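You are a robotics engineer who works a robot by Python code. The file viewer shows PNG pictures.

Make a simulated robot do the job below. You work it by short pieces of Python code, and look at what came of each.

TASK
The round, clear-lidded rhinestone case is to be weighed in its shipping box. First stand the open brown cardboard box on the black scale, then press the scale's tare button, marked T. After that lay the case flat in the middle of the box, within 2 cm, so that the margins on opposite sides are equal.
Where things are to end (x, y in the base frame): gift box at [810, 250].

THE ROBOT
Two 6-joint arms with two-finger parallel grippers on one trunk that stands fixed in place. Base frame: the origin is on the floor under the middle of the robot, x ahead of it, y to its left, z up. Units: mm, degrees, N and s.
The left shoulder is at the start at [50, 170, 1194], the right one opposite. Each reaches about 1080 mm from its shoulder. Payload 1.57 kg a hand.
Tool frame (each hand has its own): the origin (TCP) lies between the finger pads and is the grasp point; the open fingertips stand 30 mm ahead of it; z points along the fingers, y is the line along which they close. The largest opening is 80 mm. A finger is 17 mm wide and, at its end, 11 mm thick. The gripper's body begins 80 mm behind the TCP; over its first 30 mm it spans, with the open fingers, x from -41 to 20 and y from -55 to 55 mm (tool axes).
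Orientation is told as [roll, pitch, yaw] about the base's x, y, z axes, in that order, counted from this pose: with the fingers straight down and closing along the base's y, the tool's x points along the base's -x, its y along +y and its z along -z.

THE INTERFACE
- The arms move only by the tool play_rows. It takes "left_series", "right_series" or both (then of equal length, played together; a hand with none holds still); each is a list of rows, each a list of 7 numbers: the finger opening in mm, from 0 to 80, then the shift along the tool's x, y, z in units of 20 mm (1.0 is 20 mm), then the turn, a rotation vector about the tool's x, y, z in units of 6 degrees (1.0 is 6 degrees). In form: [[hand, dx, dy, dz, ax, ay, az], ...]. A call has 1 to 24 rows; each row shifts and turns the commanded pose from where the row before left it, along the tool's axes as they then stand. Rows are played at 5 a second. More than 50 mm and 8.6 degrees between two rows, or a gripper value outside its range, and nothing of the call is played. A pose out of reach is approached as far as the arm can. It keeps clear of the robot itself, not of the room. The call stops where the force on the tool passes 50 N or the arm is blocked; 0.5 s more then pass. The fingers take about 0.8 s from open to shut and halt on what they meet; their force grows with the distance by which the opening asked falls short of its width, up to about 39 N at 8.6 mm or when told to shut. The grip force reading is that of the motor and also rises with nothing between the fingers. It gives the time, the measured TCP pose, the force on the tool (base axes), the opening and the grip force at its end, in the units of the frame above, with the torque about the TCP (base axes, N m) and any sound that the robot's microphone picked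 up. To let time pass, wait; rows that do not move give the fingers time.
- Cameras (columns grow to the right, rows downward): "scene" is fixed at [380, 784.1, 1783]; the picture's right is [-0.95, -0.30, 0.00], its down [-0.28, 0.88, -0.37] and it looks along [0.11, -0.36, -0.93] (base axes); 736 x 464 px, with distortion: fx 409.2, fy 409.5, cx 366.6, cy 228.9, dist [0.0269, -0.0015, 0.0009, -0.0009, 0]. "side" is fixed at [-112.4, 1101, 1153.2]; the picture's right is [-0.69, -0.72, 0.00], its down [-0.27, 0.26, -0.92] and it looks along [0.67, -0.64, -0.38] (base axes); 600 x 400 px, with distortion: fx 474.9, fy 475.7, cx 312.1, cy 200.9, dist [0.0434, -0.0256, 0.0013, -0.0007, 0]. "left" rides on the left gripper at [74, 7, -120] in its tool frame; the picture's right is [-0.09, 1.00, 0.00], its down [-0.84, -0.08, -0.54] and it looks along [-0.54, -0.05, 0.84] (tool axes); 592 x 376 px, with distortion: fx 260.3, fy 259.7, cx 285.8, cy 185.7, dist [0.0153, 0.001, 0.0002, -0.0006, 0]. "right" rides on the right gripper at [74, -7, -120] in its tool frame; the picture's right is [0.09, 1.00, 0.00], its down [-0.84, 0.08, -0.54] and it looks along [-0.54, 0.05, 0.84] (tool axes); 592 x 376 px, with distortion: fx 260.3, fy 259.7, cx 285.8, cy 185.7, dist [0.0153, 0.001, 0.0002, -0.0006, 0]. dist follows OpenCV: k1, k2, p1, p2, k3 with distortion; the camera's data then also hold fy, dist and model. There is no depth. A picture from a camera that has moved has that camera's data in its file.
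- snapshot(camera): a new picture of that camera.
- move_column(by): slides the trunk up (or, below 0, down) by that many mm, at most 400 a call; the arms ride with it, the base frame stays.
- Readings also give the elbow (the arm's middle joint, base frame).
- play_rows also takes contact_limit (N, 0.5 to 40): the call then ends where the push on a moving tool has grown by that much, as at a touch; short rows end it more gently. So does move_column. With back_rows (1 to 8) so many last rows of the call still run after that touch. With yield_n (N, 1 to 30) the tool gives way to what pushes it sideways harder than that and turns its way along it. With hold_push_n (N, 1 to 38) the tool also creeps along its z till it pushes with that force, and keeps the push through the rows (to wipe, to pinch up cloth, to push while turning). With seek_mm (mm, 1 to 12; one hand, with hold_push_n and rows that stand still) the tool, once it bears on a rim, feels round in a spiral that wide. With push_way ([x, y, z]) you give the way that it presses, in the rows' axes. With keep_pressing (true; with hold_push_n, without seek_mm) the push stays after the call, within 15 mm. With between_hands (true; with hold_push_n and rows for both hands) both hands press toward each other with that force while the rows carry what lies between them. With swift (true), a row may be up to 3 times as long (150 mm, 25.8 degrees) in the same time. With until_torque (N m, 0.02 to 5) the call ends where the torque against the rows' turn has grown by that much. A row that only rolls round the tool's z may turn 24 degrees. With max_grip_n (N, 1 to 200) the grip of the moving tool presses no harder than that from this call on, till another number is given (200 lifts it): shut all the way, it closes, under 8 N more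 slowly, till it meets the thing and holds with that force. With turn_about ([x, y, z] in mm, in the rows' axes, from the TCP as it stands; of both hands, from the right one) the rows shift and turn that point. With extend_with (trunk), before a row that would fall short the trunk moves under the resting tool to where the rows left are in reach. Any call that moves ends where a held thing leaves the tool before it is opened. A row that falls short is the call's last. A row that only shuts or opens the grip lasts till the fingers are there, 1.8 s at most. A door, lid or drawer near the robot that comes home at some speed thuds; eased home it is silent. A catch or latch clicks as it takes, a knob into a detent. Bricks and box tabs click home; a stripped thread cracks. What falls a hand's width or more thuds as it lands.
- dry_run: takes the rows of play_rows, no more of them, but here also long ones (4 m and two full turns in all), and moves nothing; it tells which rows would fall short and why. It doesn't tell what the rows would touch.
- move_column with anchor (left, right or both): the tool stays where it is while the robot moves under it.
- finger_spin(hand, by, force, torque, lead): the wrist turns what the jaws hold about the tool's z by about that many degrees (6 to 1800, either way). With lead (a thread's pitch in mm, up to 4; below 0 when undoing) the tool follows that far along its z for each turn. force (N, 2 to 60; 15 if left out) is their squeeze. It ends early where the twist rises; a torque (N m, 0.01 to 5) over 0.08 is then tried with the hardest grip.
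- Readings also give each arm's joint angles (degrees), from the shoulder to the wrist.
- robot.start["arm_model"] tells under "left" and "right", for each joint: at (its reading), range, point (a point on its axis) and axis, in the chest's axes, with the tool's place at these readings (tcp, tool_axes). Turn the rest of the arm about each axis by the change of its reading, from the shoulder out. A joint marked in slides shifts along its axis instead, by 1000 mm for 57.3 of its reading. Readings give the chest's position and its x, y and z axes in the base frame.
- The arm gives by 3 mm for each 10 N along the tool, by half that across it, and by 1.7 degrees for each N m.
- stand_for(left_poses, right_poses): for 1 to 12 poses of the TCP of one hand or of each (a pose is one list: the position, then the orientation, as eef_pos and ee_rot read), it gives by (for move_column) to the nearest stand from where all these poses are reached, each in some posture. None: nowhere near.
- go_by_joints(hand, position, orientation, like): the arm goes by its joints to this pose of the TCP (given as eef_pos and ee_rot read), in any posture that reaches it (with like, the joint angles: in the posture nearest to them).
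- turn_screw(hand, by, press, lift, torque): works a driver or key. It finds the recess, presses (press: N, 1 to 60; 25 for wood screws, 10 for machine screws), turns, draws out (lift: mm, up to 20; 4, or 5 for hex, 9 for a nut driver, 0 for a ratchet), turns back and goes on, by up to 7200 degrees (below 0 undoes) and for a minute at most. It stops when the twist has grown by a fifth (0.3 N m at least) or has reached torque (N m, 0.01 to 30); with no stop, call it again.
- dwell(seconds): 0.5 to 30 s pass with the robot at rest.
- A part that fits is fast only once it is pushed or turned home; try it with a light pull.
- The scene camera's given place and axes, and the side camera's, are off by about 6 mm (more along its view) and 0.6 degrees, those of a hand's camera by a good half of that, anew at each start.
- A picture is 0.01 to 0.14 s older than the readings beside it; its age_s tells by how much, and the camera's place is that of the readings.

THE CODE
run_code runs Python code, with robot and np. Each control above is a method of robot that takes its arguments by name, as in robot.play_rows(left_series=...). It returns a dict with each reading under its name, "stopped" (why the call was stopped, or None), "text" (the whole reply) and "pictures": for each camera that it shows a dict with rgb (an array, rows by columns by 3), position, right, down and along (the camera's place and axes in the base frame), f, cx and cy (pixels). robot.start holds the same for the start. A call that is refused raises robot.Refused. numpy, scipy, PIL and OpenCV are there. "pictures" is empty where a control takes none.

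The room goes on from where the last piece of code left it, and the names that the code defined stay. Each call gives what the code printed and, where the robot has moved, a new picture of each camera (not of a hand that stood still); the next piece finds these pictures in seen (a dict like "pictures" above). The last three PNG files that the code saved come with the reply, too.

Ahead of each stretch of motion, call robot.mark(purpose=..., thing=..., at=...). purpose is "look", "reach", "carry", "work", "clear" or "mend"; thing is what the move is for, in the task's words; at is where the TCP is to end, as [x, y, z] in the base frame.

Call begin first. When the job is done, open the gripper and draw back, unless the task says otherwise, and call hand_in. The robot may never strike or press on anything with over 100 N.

Request:
begin()

```text
The code runs in /workdir/runs/start0.
t: 0.0
left_eef_pos: [794.4, 171.3, 970.4]
left_ee_rot: [0.0, 0.1, 0.0]
left_ft_force: [-0.2, -0.6, 0.3]
left_torque: [0.01, -0.01, 0.02]
left_grip_width: 80.0
left_grip_force: 0.0
left_joint angles: [0.0, 0.0, 8.2, 11.4, 0.0, -90.0, 0.0]
left_elbow: [690.2, 170.6, 1193.3]
right_eef_pos: [716.0, 21.7, 973.1]
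right_ee_rot: [0.0, 0.1, 0.1]
right_ft_force: [-0.4, 0.0, 0.5]
right_torque: [0.0, 0.0, -0.02]
right_grip_width: 80.0
right_grip_force: 0.0
right_joint angles: [-16.1, 0.0, 7.5, 9.2, 0.0, -90.0, 16.1]
right_elbow: [614.1, -3.9, 1191.0]
trunk travel left (down, up): [-699.0, 271.0]
chest position: [1.1, -0.8, 1192.2]
chest axes: [[1.0, 0.0, -0.0016], [0.0, 1.0, -0.0003], [0.0016, 0.0003, 1.0]]
at 0 s; pictures: scene, right, left, side
```

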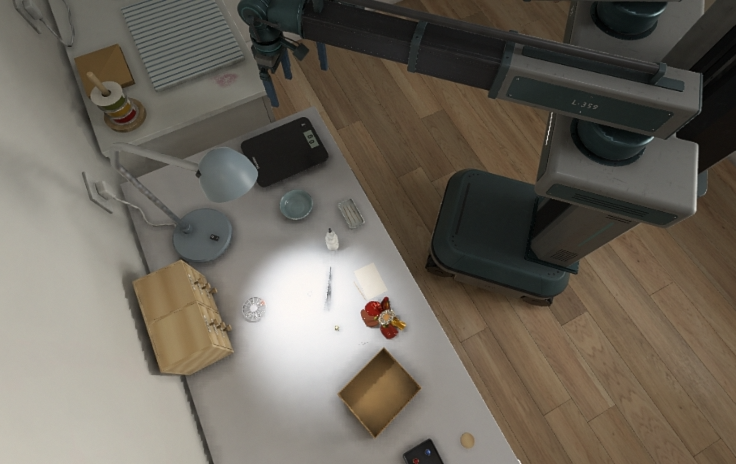

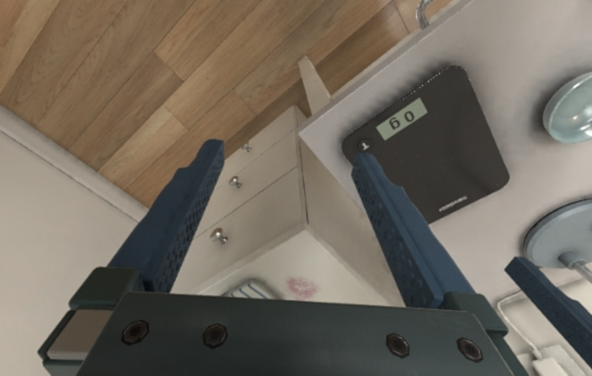

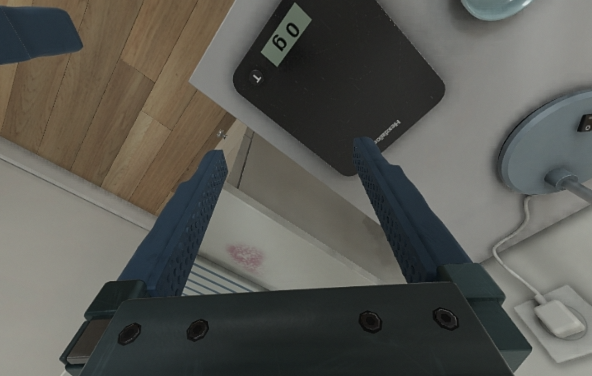

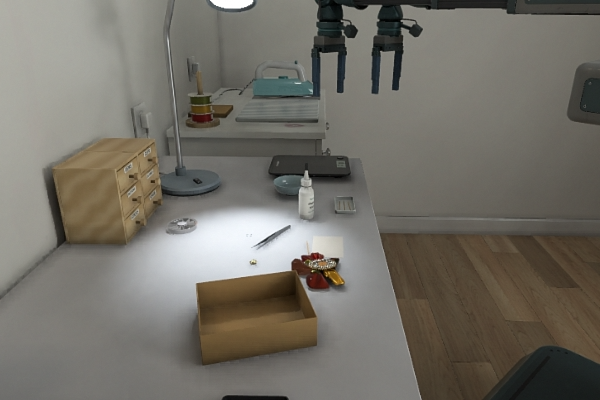

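```python
import cv2, os
from PIL import Image
S=robot.start
print(S.keys())
for k,v in S['pictures'].items():
    print(k,{a:b for a,b in v.items() if a!='rgb'})
print(S['arm_model'])
print(os.getcwd(), os.listdir('.'))
def save(p,name,box=None,s=3):
    im=Image.fromarray(p['rgb'])
    if box: im=im.crop(box)
    im=im.resize((im.width*s,im.height*s),Image.LANCZOS); im.save(name)
P0=S['pictures']
save(P0['scene'],'a.png',(100,80,520,464),3)
save(P0['side'],'b.png',(0,0,440,400),3)
save(P0['left'],'c.png',None,2)
```

```text
dict_keys(['stopped', 'text', 't', 'left_eef_pos', 'left_ee_rot', 'left_ft_force', 'left_torque', 'left_grip_width', 'left_grip_force', 'left_joint angles', 'left_elbow', 'right_eef_pos', 'right_ee_rot', 'right_ft_force', 'right_torque', 'right_grip_width', 'right_grip_force', 'right_joint angles', 'right_elbow', 'trunk travel left (down, up)', 'chest position', 'chest axes', 'pictures', 'arm_model'])
scene {'position': array([ 380. ,  784.1, 1783. ]), 'right': array([-0.9536, -0.3011,  0.    ]), 'down': array([-0.2794,  0.8849, -0.3727]), 'along': array([ 0.1122, -0.3555, -0.9279]), 'f': 409.2, 'cx': 366.6, 'cy': 228.9, 'fy': 409.5, 'dist': array([ 0.0269, -0.0015,  0.0009, -0.0009,  0.    ]), 'model': 'radial', 'age_s': 0.119}
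right {'position': array([ 642. ,   15.8, 1092.3]), 'right': array([-9.190e-02,  9.957e-01, -7.000e-04]), 'down': array([0.8372, 0.0777, 0.5413]), 'along': array([ 0.5391,  0.0492, -0.8408]), 'f': 260.3, 'cx': 285.8, 'cy': 185.7, 'fy': 259.7, 'dist': array([ 0.0153,  0.001 ,  0.0002, -0.0006,  0.    ]), 'model': 'radial', 'age_s': 0.09}
left {'position': array([ 719.1,  176.3, 1092.3]), 'right': array([9.270e-02, 9.956e-01, 4.000e-04]), 'down': array([ 0.8371, -0.0782,  0.5416]), 'along': array([ 0.5392, -0.0499, -0.8407]), 'f': 260.3, 'cx': 285.8, 'cy': 185.7, 'fy': 259.7, 'dist': array([ 0.0153,  0.001 ,  0.0002, -0.0006,  0.    ]), 'model': 'radial', 'age_s': 0.1}
side {'position': array([-112.4, 1101. , 1153.2]), 'right': array([-0.6942, -0.7198,  0.    ]), 'down': array([-0.2746,  0.2648, -0.9244]), 'along': array([ 0.6654, -0.6417, -0.3814]), 'f': 474.9, 'cx': 312.1, 'cy': 200.9, 'fy': 475.7, 'dist': array([ 0.0434, -0.0256,  0.0013, -0.0007,  0.    ]), 'model': 'radial', 'age_s': 0.1}
{'left': {'at': [0.0, 0.0, 8.19, 11.39, 0.0, -89.96, 0.0], 'range': [[-107.0, 107.0], [0.0, 0.0], [0.0, 14.0], [0.0, 14.0], [-164.0, 164.0], [-115.0, 115.0], [-172.0, 172.0]], 'point': [[48.2, 169.7, -109.1], [48.0, 169.6, 0.9], [471.0, 169.6, 1.6], [689.8, 169.6, 1.9], [689.8, 169.6, 1.9], [789.8, 169.6, 2.1], [790.0, 169.7, -62.9]], 'axis': [[-0.0016, -0.0003, 1.0], [0.0, 0.0, 0.0], [1.0, 0.0, 0.0017], [1.0, 0.0, 0.0017], [-1.0, 0.0, -0.0017], [0.0, -1.0, -0.0004], [-0.0023, -0.0004, 1.0]], 'slides': [False, False, True, True, False, False, False], 'tcp': [790.3, 169.7, -217.9], 'tool_axes': [[-1.0, 0.0, -0.0023], [0.0, 1.0, 0.0004], [0.0023, 0.0004, -1.0]]}, 'right': {'at': [-16.14, 0.01, 7.47, 9.22, -0.01, -89.96, 16.14], 'range': [[-107.0, 107.0], [0.0, 0.0], [0.0, 14.0], [0.0,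 14.0], [-164.0, 164.0], [-115.0, 115.0], [-172.0, 172.0]], 'point': [[48.2, -170.3, -109.2], [48.0, -170.4, 0.8], [442.3, -56.3, 1.4], [616.2, -6.0, 1.7], [616.2, -6.0, 1.7], [712.2, 21.8, 1.9], [712.4, 21.8, -63.1]], 'axis': [[0.0016, 0.0003, -1.0], [0.0, 0.0, 0.0], [0.9606, 0.2779, 0.0017], [0.9606, 0.2779, 0.0017], [0.9606, 0.2779, 0.0017], [0.2779, -0.9606, 0.0004], [0.0023, 0.0002, -1.0]], 'slides': [False, False, True, True, False, False, False], 'tcp': [712.7, 21.9, -218.1], 'tool_axes': [[-1.0, 0.0, -0.0023], [0.0, 1.0, 0.0002], [0.0023, 0.0002, -1.0]]}}
/workdir/runs/start0 ['now.json', '.link', '.new', '.mark', '.shown', 'printed.txt', 'pics']
at 0 s; pictures: a.png, b.png, c.png
```

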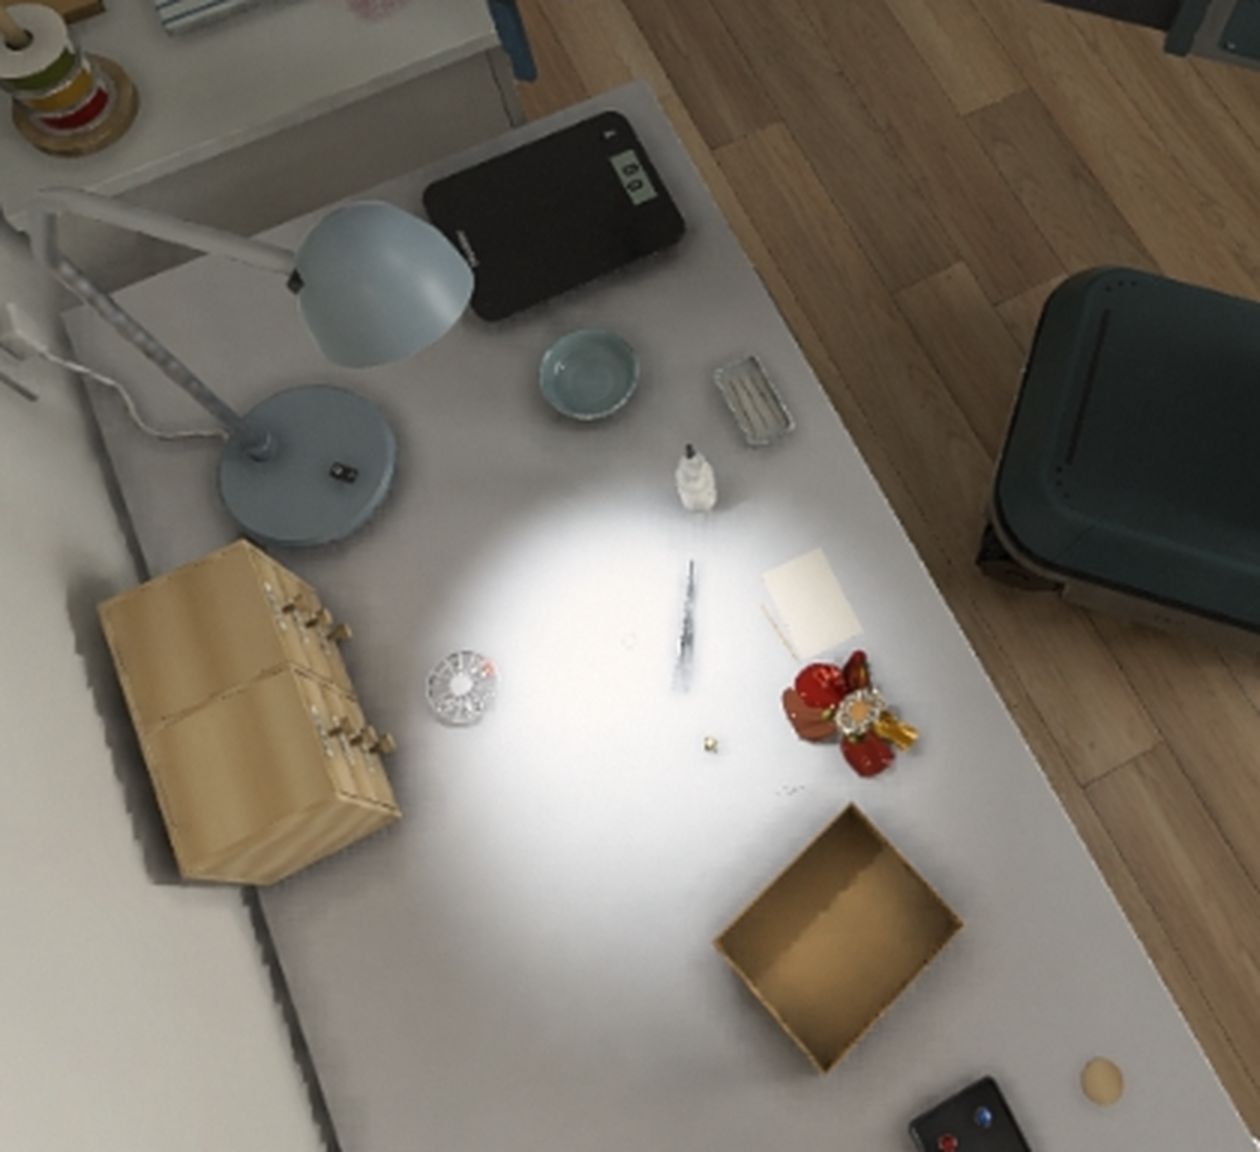

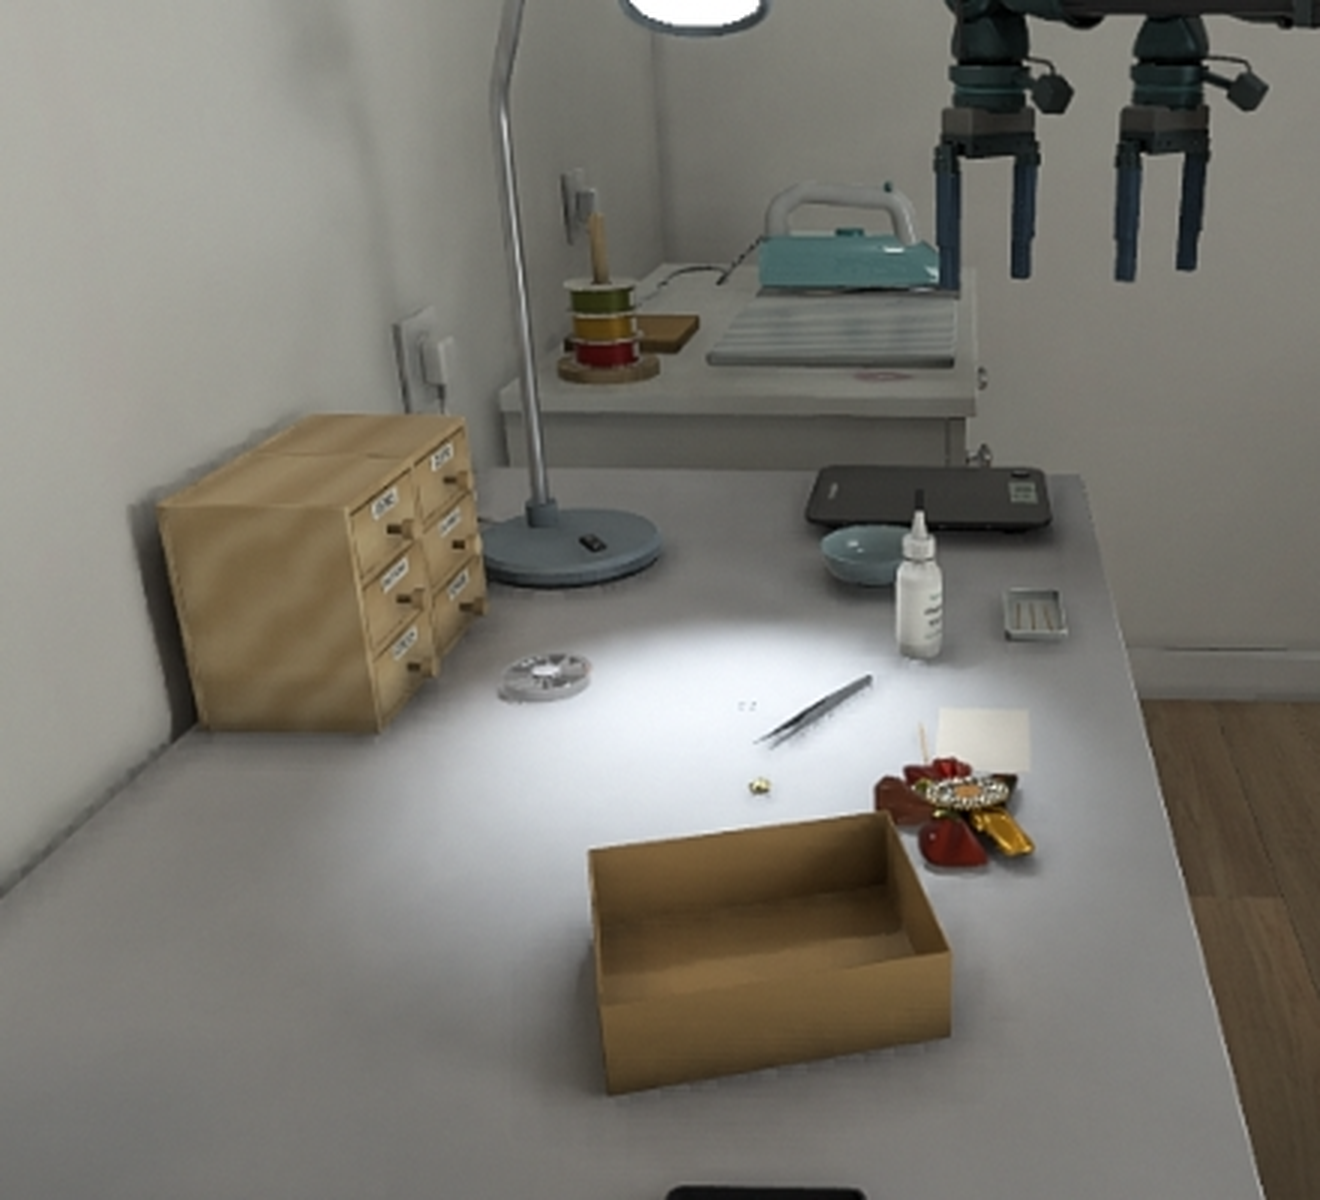

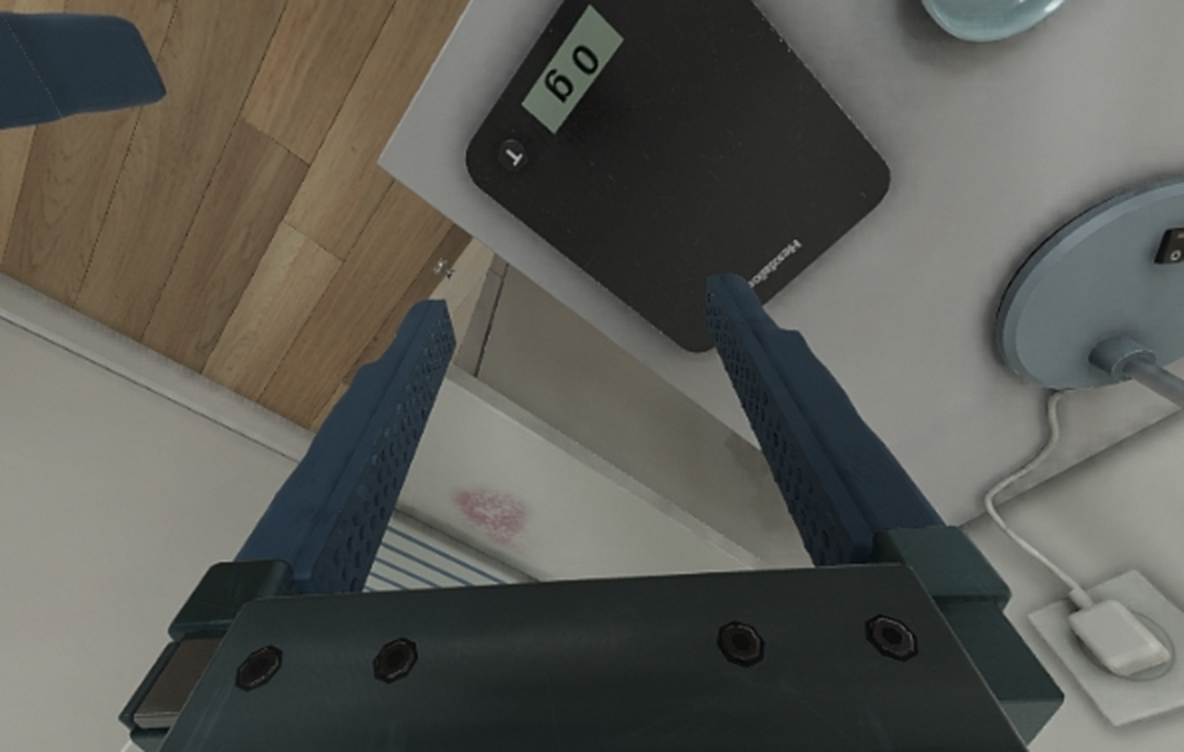

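```python
from scipy.spatial.transform import Rotation as Rot
np.set_printoptions(precision=1,suppress=True,linewidth=150)
def K(p): return np.array([[p['f'],0,p['cx']],[0,p['fy'],p['cy']],[0,0,1.]])
def RC(p): return np.array([p['right'],p['down'],p['along']],float)
def ray(p,uv):
    x=cv2.undistortPoints(np.array([[uv]],float),K(p),np.array(p['dist'],float))[0,0]
    d=RC(p).T@np.array([x[0],x[1],1]); return np.array(p['position'],float),d/np.linalg.norm(d)
def onz(p,uv,z):
    o,d=ray(p,uv); return o+d*(z-o[2])/d[2]
def proj(p,X):
    X=np.atleast_2d(np.array(X,float)); c=(X-p['position'])@RC(p).T
    return cv2.projectPoints(c,np.zeros(3),np.zeros(3),K(p),np.array(p['dist'],float))[0][:,0]
def tri(*obs):
    A=np.zeros((3,3));b=np.zeros(3)
    for p,uv in obs:
        o,d=ray(p,uv);M=np.eye(3)-np.outer(d,d);A+=M;b+=M@o
    X=np.linalg.solve(A,b)
    return X,[round(float(np.linalg.norm(proj(p,X)[0]-uv)),1) for p,uv in obs]
from PIL import ImageDraw
def zoom(p,name,box,s=8,step=10,pts=None,gain=1.0):
    a=np.clip(p['rgb'].astype(float)*gain,0,255).astype(np.uint8)
    im=Image.fromarray(a).crop(box); im=im.resize((im.width*s,im.height*s),Image.BICUBIC)
    d=ImageDraw.Draw(im)
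    for x in range((box[0]//step+1)*step,box[2],step):
        X=(x-box[0]+.5)*s; d.line([X,0,X,8],fill=(255,0,0)); d.text((X+2,8),str(x),fill=(255,0,0))
    for y in range((box[1]//step+1)*step,box[3],step):
        Y=(y-box[1]+.5)*s; d.line([0,Y,8,Y],fill=(255,0,0)); d.text((10,Y-4),str(y),fill=(255,0,0))
    if pts is not None:
        for u,v in pts:
            X=(u-box[0]+.5)*s;Y=(v-box[1]+.5)*s; d.ellipse([X-2,Y-2,X+2,Y+2],fill=(0,255,0))
    im.save(name)
sc=P0['scene'];sd=P0['side'];lf=P0['left'];rt=P0['right']
a=lambda x,y:(100+x/3-.5,80+y/3-.5)
b=lambda x,y:(x/3-.5,y/3-.5)
c=lambda x,y:(x/2-.5,y/2-.5)
print('box top')
for A,B in [((852,802),(888,811)),((714,942),(588,850)),((826,1074),(602,1005)),((964,924),(951,952))]:
    print(tri((sc,a(*A)),(sd,b(*B))))
print('case',tri((sc,a(461,685)),(sd,b(546,669))))
print('T',tri((sc,a(610,134)),(sd,b(1020,473)),(lf,c(514,155)),(rt,(365,146))))
print('T hands',tri((lf,c(514,155)),(rt,(365,146))))
print('table corner',tri((sc,a(645,81)),(sd,b(1083,475)),(lf,c(378,162)),(rt,(298,133))))
print('table corner hands',tri((lf,c(378,162)),(rt,(298,133))))
print('bottle tip',tri((sc,a(689,446)),(sd,b(919,490))))
print('bead',tri((sc,a(710,744)),(sd,b(760,786))))
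print('drawer top',tri((sc,a(100,606)),(sd,b(305,415))),tri((sc,a(246,539)),(sd,b(465,417))),tri((sc,a(338,793)),(sd,b(347,508))),tri((sc,a(183,877)),(sd,b(160,506))))
print('lamp',tri((sc,a(390,290)),(sd,b(695,5))))
print('lamp switch',tri((sc,a(343,472)),(sd,b(593,542))))
zoom(sc,'a.png',(225,100,345,200),9,gain=1.5)
zoom(sc,'b.png',(225,280,285,340),14)
zoom(sd,'c.png',(150,200,220,250),14)
```

```text
box top
(array([372. , 671.7, 769.7]), [0.6, 0.8])
(array([444.1, 803.1, 771.6]), [0.4, 0.6])
(array([336.5, 862. , 771.1]), [0.2, 0.3])
(array([264.2, 731.6, 768.7]), [0.7, 1.1])
case (array([716.4, 676.4, 737.4]), [0.2, 0.3])
T (array([779.9, 134.4, 755.8]), [3.8, 2.9, 3.8, 3.7])
T hands (array([775.4, 136.2, 766.9]), [1.5, 1.3])
table corner (array([779.7,  42.4, 730.9]), [2.9, 2.0, 2.9, 2.7])
table corner hands (array([776.1,  46.1, 739.4]), [1.1, 1.0])
bottle tip (array([581.4, 451. , 847.1]), [0.3, 0.3])
bead (array([500. , 658.6, 727.2]), [0.2, 0.2])
drawer top (array([952.5, 718.4, 878.2]), [1.1, 1.1]) (array([873.1, 636.5, 877.2]), [0.1, 0.1]) (array([723.7, 787.6, 877.8]), [0.1, 0.1]) (array([799.1, 868.3, 879.6]), [0.5, 0.6])
lamp (array([ 711.6,  522. , 1157.2]), [0.0, 0.0])
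lamp switch (array([889.8, 532.9, 748.7]), [0.3, 0.3])
at 0 s; pictures: a.png, b.png, c.png
```

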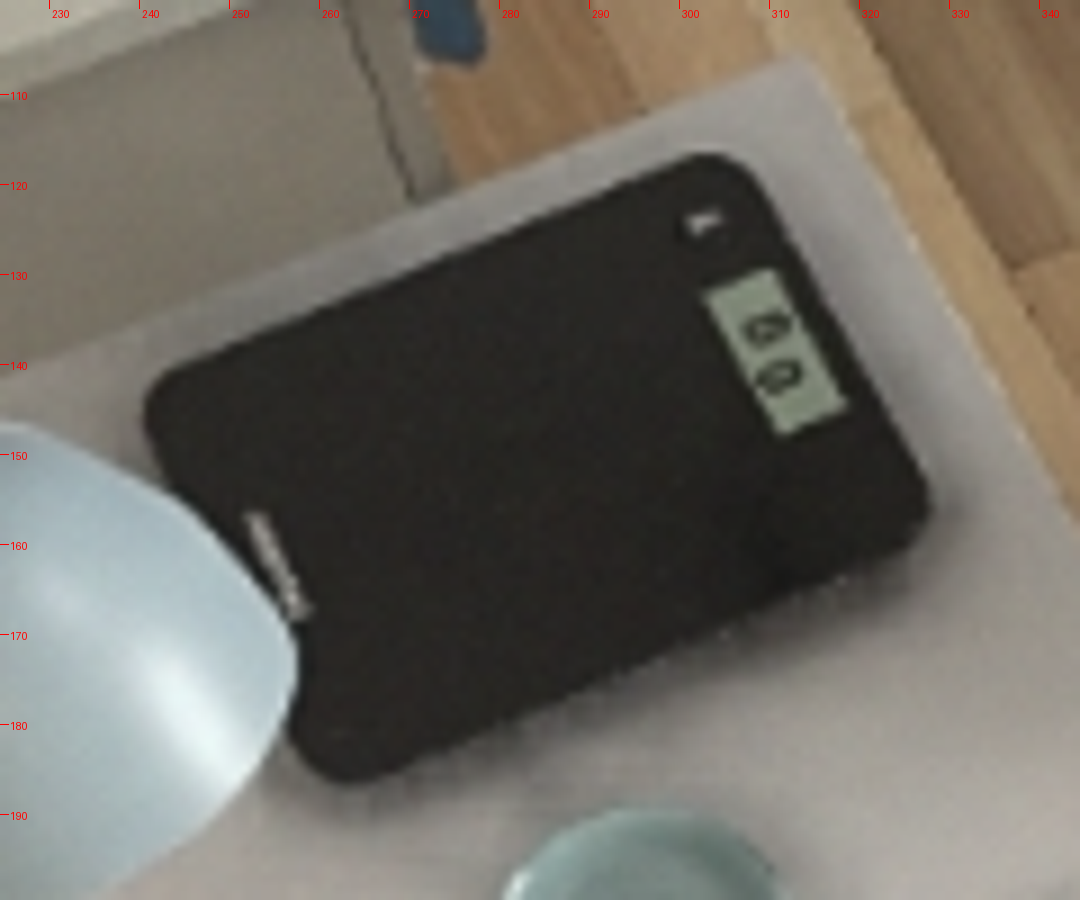

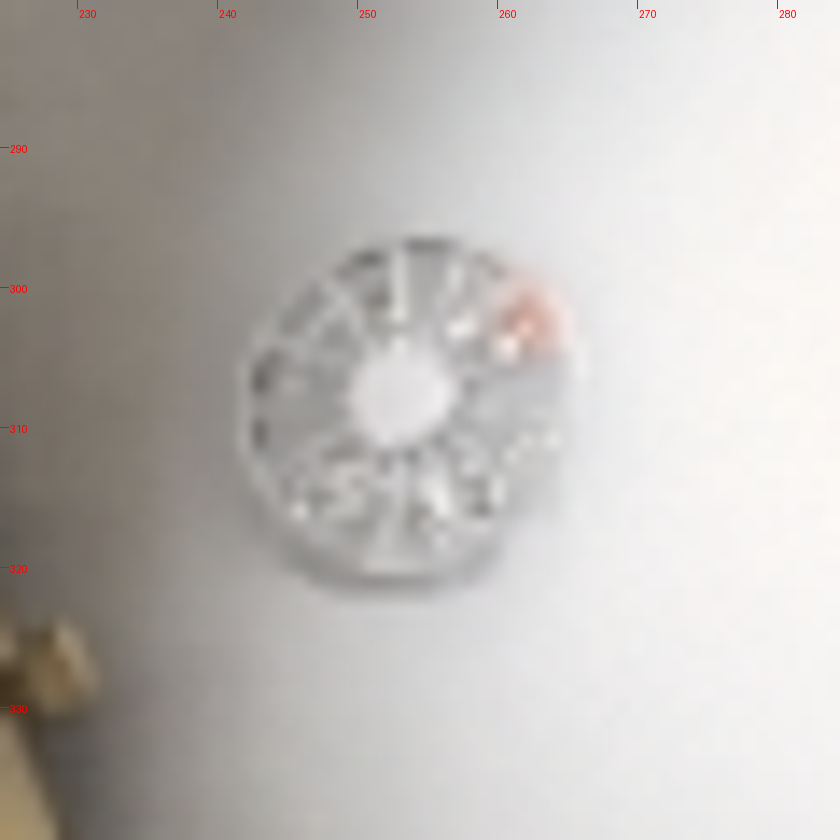

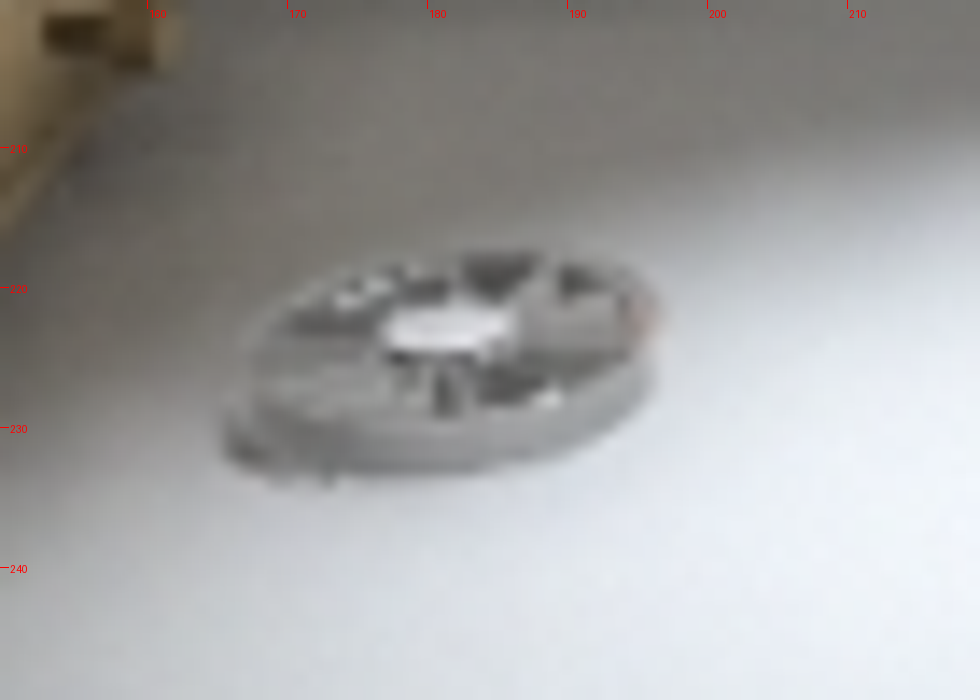

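```python
zoom(sd,'a.png',(190,0,450,110),5,gain=1.6)
zoom(sc,'b.png',(200,0,350,120),8,gain=1.6)
zoom(sd,'c.png',(255,140,375,200),10,gain=1.6)
```

```text
at 0 s; pictures: a.png, b.png, c.png
```

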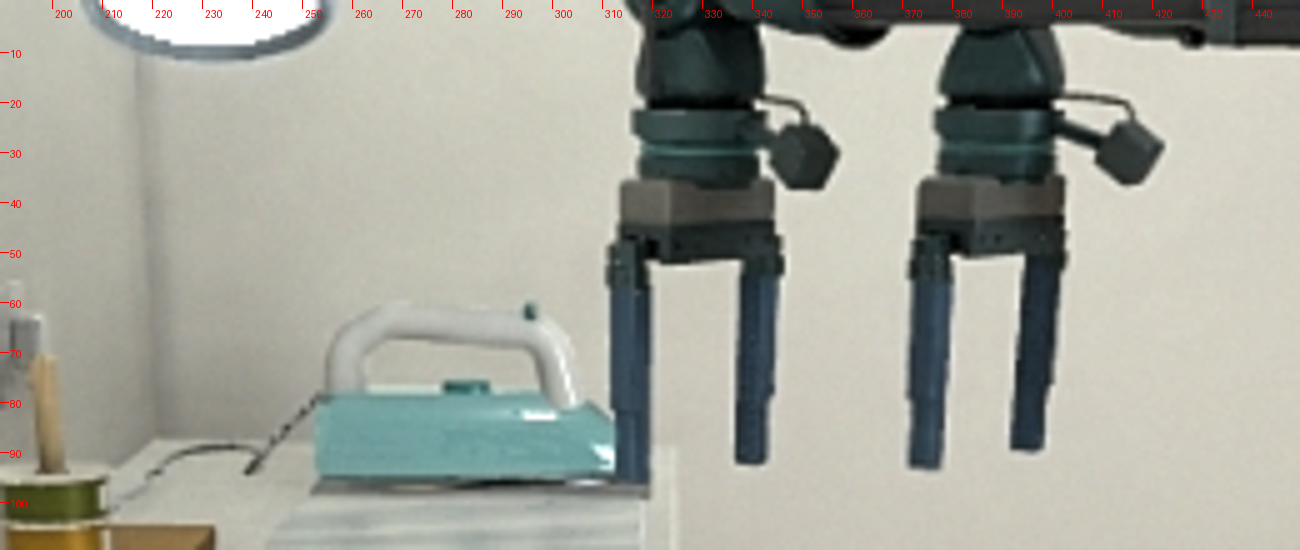

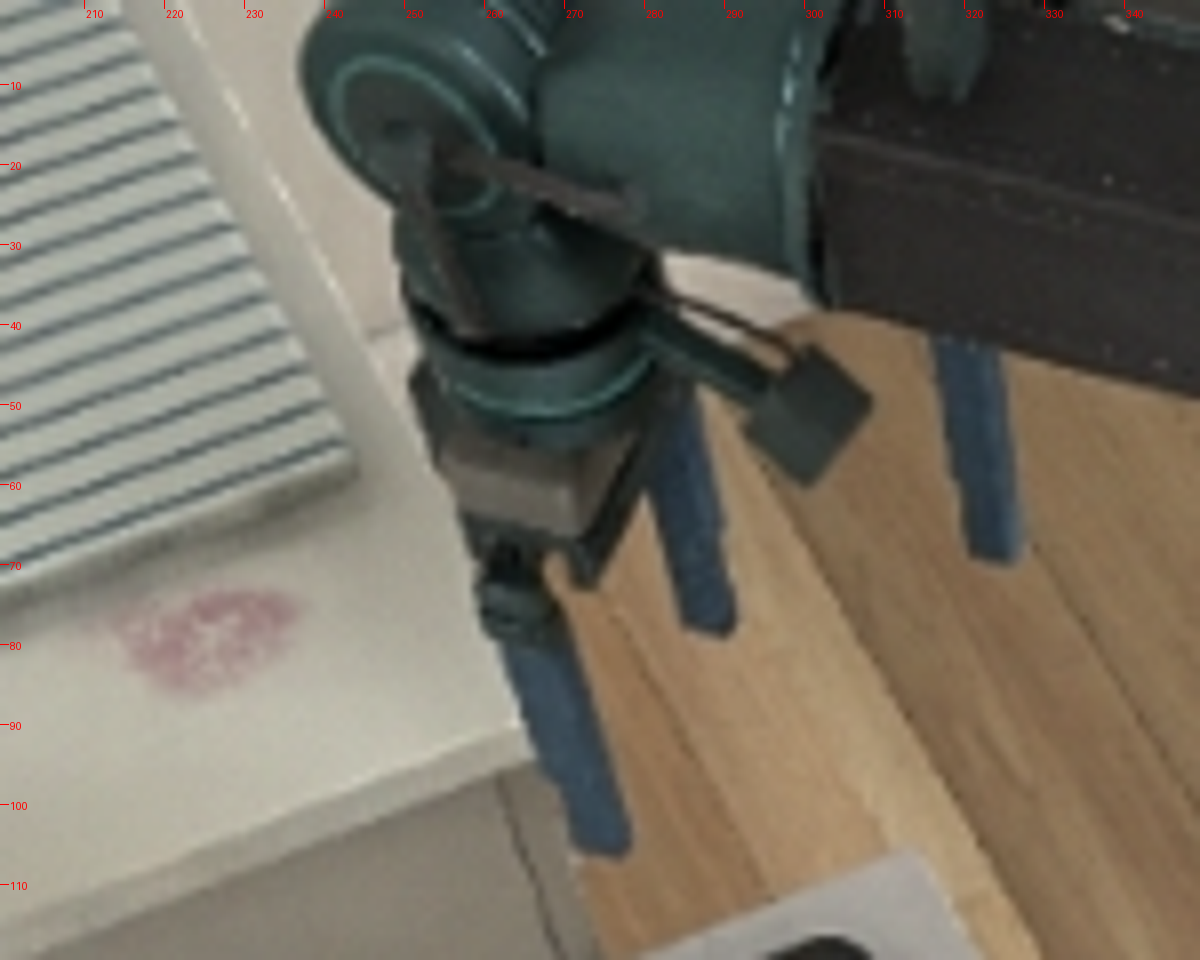

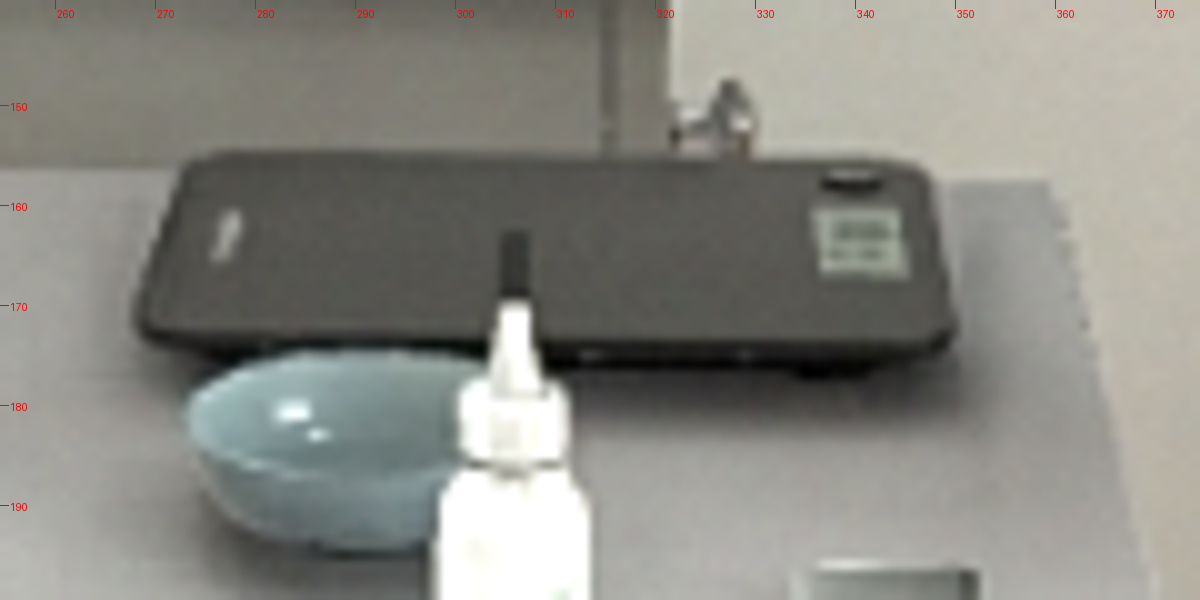

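```python
zoom(lf,'a.png',(180,0,460,190),5,gain=1.6)
zoom(rt,'b.png',(285,50,525,240),5,gain=1.4)
zoom(sd,'c.png',(185,260,330,375),8,gain=1.4)
```

```text
at 0 s; pictures: a.png, b.png, c.png
```

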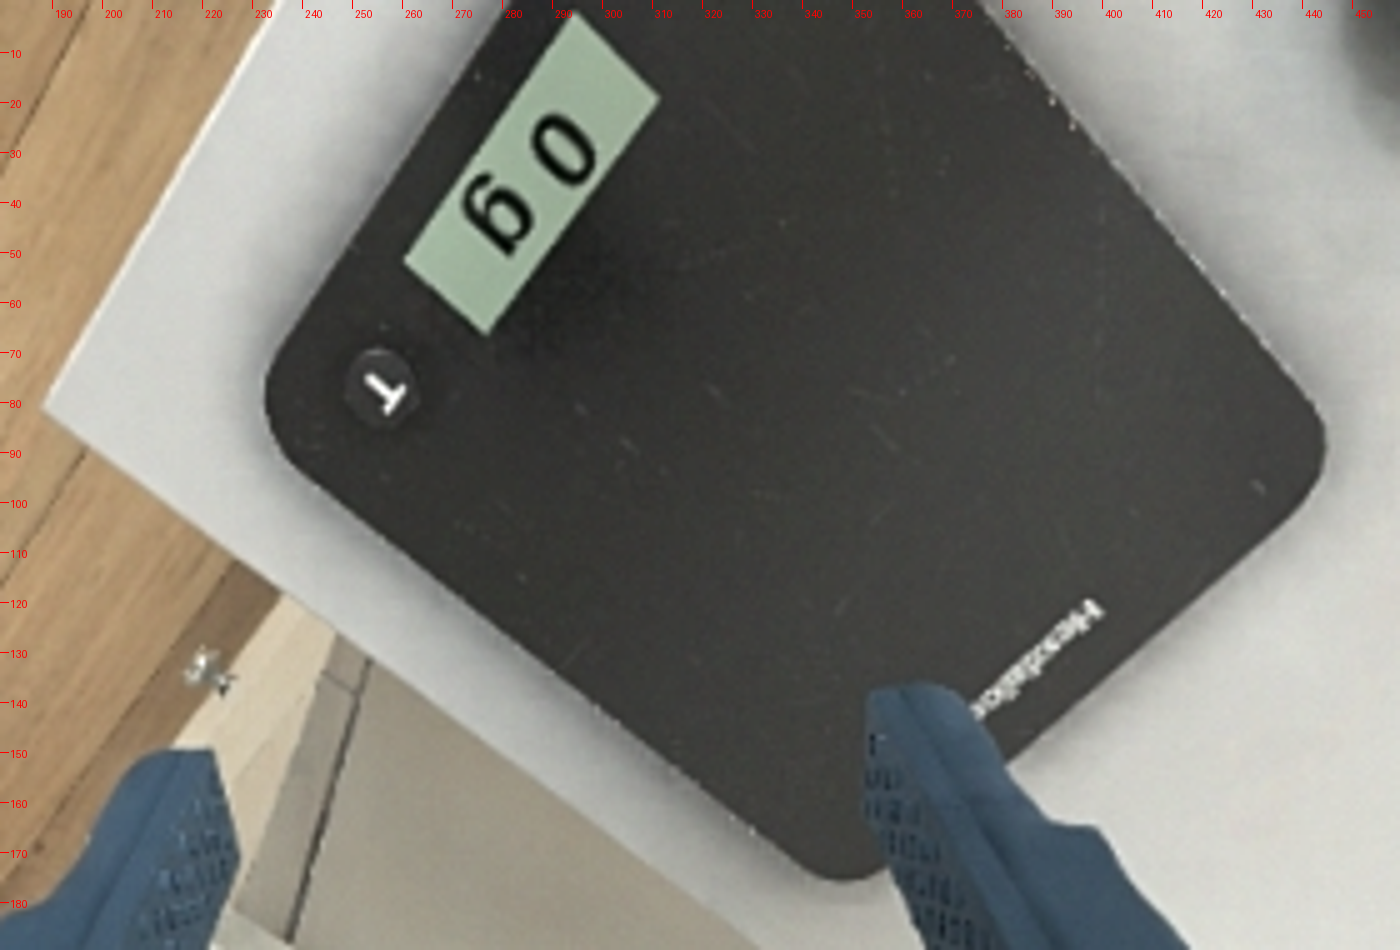

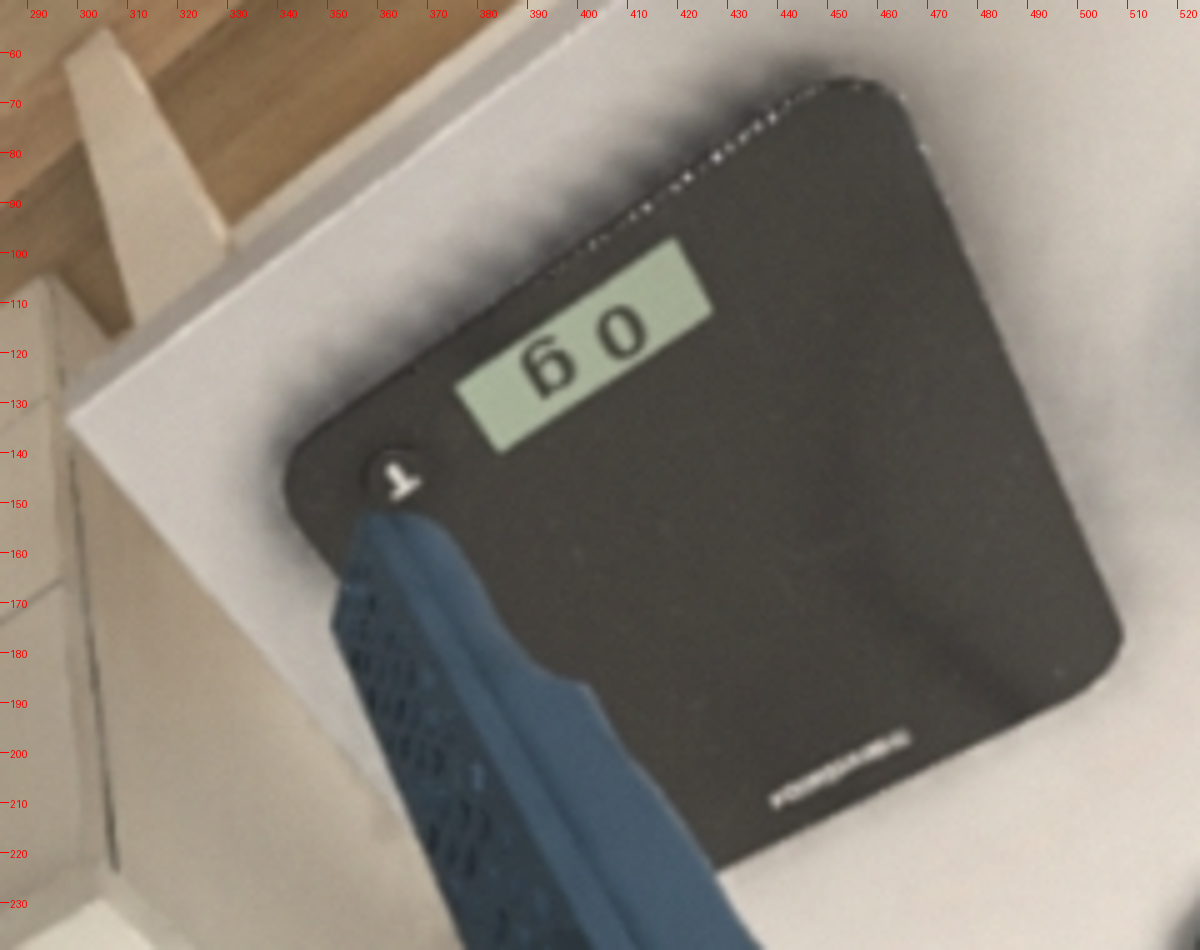

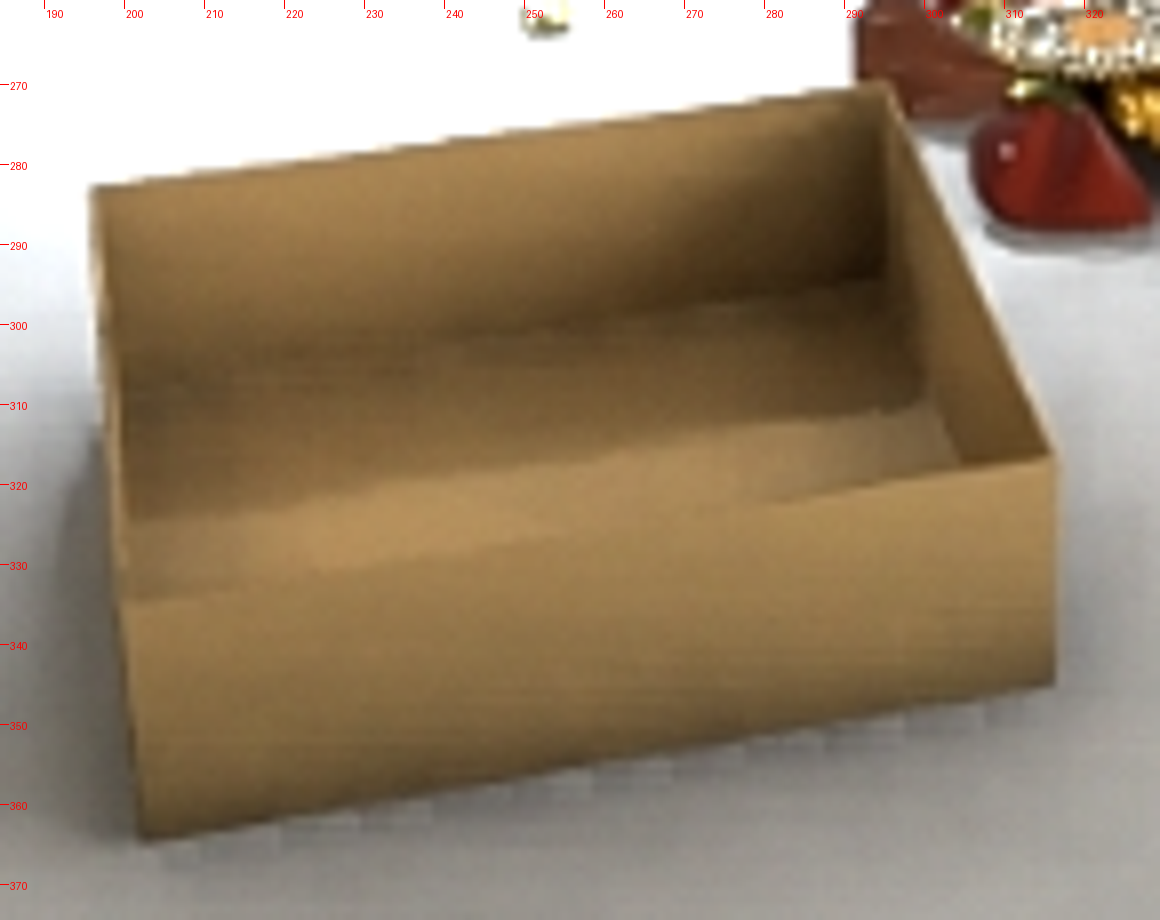

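```python
from scipy.optimize import least_squares
R0=np.diag([-1.,1,-1])
def Rtool(rpy): return Rot.from_euler('xyz',rpy,degrees=True).as_matrix()@R0
def Z(box,s): return lambda x,y:(box[0]+x/s-.5,box[1]+y/s-.5)
zs=Z((225,100),9); zsd=Z((255,140),10); zl=Z((180,0),5); zr=Z((285,50),5); zb=Z((185,260),8); zf=Z((190,0),5); zg=Z((200,0),8)
views={'sc':('scene',sc),'sd':('side',sd),'l0':('left',lf),'r0':('right',rt)}
obs={
'd1':{'sc':zs(774,268),'sd':zsd(900,207),'l0':zl(403,260),'r0':zr(454,384)},
'd2':{'sc':zs(702,291),'sd':zsd(812,207),'l0':zl(486,335),'r0':zr(499,455)},
'd3':{'sc':zs(781,437),'sd':zsd(820,274),'l0':zl(661,98),'r0':zr(714,311)},
'd4':{'sc':zs(850,409),'sd':zsd(910,276),'l0':zl(576,8),'r0':zr(676,236)},
'T':{'sc':zs(703,222),'l0':zl(385,391),'r0':zr(399,481)},
'tc':{'sc':zs(800,53),'sd':zsd(1050,181),'l0':zl(41,408),'r0':zr(66,419)},
'b1':{'sc':a(852,802),'sd':zb(886,82)},
'b2':{'sc':a(714,942),'sd':zb(89,186)},
'b3':{'sc':a(826,1074),'sd':zb(120,606)},
'b4':{'sc':a(964,924),'sd':zb(1058,455)},
'case':{'sc':(253.2,307.7),'sd':(181.5,222.7)},
'bottle':{'sc':a(689,446),'sd':zsd(515,232)},
'bead':{'sc':a(710,744),'sd':b(760,786)},
'sw':{'sc':a(343,472),'sd':b(593,542),'l0':c(1176,246)},
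'stain':{'sc':zg(205,637),'sd':b(884,376),'l0':c(492,513),'r0':(301,288)},
'dr2':{'sc':a(246,539),'sd':b(465,417)},
'dr3':{'sc':a(338,793),'sd':b(347,508)},
'fLp':{'sc':zg(603,850),'sd':zf(632,482)},
'fLm':{'sc':zg(710,628),'sd':zf(751,463)},
'fRp':{'sc':zg(995,557),'sd':zf(925,467)},
'fRm':{'sd':zf(1027,449)},
}
def tip(s,h,sg): return np.array(s[h+'_eef_pos'])+Rtool(s[h+'_ee_rot'])@np.array([0,sg*45.5,30])
known={'fLp':tip(S,'left',1),'fLm':tip(S,'left',-1),'fRp':tip(S,'right',1),'fRm':tip(S,'right',-1)}
same_z=[['d1','d2','d3','d4'],['b1','b2','b3','b4']]
cams=['scene','side','left','right']
def corr(p,e):
    q=dict(p);R=RC(p); 
    U,_,V=np.linalg.svd(R);R=U@V
    q['position']=np.array(p['position'])+R.T@e[:3]
    R2=Rot.from_rotvec(np.radians(e[3:])).as_matrix()@R
    q['right'],q['down'],q['along']=R2; return q
knownz={}
def BA():
    global E,X
    names=list(obs)
    X0=[known[n] if n in known else tri(*[(views[v][1],uv) for v,uv in obs[n].items()])[0] for n in names]
    def f(x):
        e=dict(zip(cams,x[:24].reshape(4,6)));P=dict(zip(names,x[24:].reshape(-1,3)))
        V={v:corr(p,e[cn]) for v,(cn,p) in views.items()}
        r=[]
        for cn in cams:
            s=1 if cn in('scene','side') else .55
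            r+=list(e[cn]/(s*np.array([4,4,7,.4,.4,.4])))
        for n in names:
            for v,uv in obs[n].items(): r+=list((proj(V[v],P[n])[0]-uv)/(1.5 if n in('stain','sw') else .5))
            if n in known: r+=list((P[n]-known[n])/1.5)
            if n in knownz: r.append((P[n][2]-knownz[n])/.7)
        for g in same_z:
            m=np.mean([P[n][2] for n in g]); r+=[(P[n][2]-m)/.3 for n in g]
        return np.array(r)
    o=least_squares(f,np.r_[np.zeros(24),np.ravel(X0)],loss='soft_l1')
    E=dict(zip(cams,o.x[:24].reshape(4,6)));X=dict(zip(names,o.x[24:].reshape(-1,3)))
    print('cost',o.cost)
    for k in E: print(k,np.round(E[k],2).tolist())
    for n in names: print(n,X[n],{v:round(float(np.linalg.norm(proj(corr(views[v][1],E[views[v][0]]),X[n])[0]-uv)),1) for v,uv in obs[n].items()})
BA()
C=lambda v:corr(views[v][1],E[views[v][0]])
# box height
for n,uv in(('b3',zb(140,842)),('b4',zb(1055,685))):
    zz=np.arange(700,750,.5); print(n,zz[np.argmin([np.linalg.norm(proj(C('sd'),[X[n][0],X[n][1],z])[0]-uv) for z in zz])])
print(robot.dry_run(left_series=[[80,0,0,1,0,0,0]]*8)['text'])
print(robot.dry_run(left_series=[[80,0,0,-1,0,0,0]]*8)['text'])
```

```text
cost 10.111516058453907
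scene [0.92, -0.5, -6.91, 0.35, -0.34, 0.1]
side [-1.68, -1.34, 0.33, -0.44, -0.05, 0.27]
left [-0.85, 1.93, 0.51, 0.11, 0.09, -0.01]
right [-0.71, -0.76, 2.27, -0.02, 0.02, 0.22]
d1 [750.9 142.7 759.3] {'sc': 0.3, 'sd': 0.1, 'l0': 0.2, 'r0': 0.2}
d2 [768.6 159.9 759.3] {'sc': 0.7, 'sd': 0.2, 'l0': 0.2, 'r0': 0.3}
d3 [725.7 202.5 759.3] {'sc': 0.1, 'sd': 0.2, 'l0': 0.0, 'r0': 0.1}
d4 [708.4 185.7 759.3] {'sc': 0.3, 'sd': 0.3, 'l0': 0.1, 'r0': 0.3}
T [777.9 134.5 761.9] {'sc': 0.2, 'l0': 0.1, 'r0': 0.1}
tc [777.8  44.  740.1] {'sc': 0.4, 'sd': 0.5, 'l0': 0.0, 'r0': 0.3}
b1 [363.2 679.2 785. ] {'sc': 0.1, 'sd': 0.1}
b2 [434.6 808.3 785. ] {'sc': 0.3, 'sd': 0.2}
b3 [327.5 867.4 785. ] {'sc': 0.3, 'sd': 0.2}
b4 [256.1 738.3 785. ] {'sc': 0.4, 'sd': 0.2}
case [703.3 682.7 751.7] {'sc': 0.3, 'sd': 0.2}
bottle [570.9 460.8 861.3] {'sc': 0.2, 'sd': 0.2}
bead [489.2 666.  743. ] {'sc': 0.0, 'sd': 0.0}
sw [871.1 543.6 767.3] {'sc': 0.5, 'sd': 0.7, 'l0': 0.2}
stain [1038.    79.2  801.5] {'sc': 0.6, 'sd': 0.8, 'l0': 0.5, 'r0': 0.3}
dr2 [859.4 643.4 889.1] {'sc': 0.0, 'sd': 0.0}
dr3 [712.6 792.3 888.1] {'sc': 0.1, 'sd': 0.1}
fLp [794.  216.6 940.9] {'sc': 0.2, 'sd': 0.3}
fLm [793.8 125.2 941. ] {'sc': 0.0, 'sd': 0.3}
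fRp [715.9  68.7 942.2] {'sc': 0.5, 'sd': 0.1}
fRm [716.3 -23.5 942.6] {'sd': 0.2}
b3 740.5
b4 739.5
left hand would fall short: row 1, 2, 3, 4, 5, 6, 7, 8 (row 1: the arm can't take that pose from this posture; short by 20.0 mm and 0.0 degrees; no clear posture reaches the last pose from here; with extend_with the robot looks for a place from which the rows are in reach)
left hand would fall short: row 1, 2, 3, 4, 5, 6, 7, 8 (row 1: the arm can't take that pose from this posture; short by 20.0 mm and 0.0 degrees; no clear posture reaches the last pose from here; with extend_with the robot looks for a place from which the rows are in reach)
at 0 s; pictures: scene, side
```

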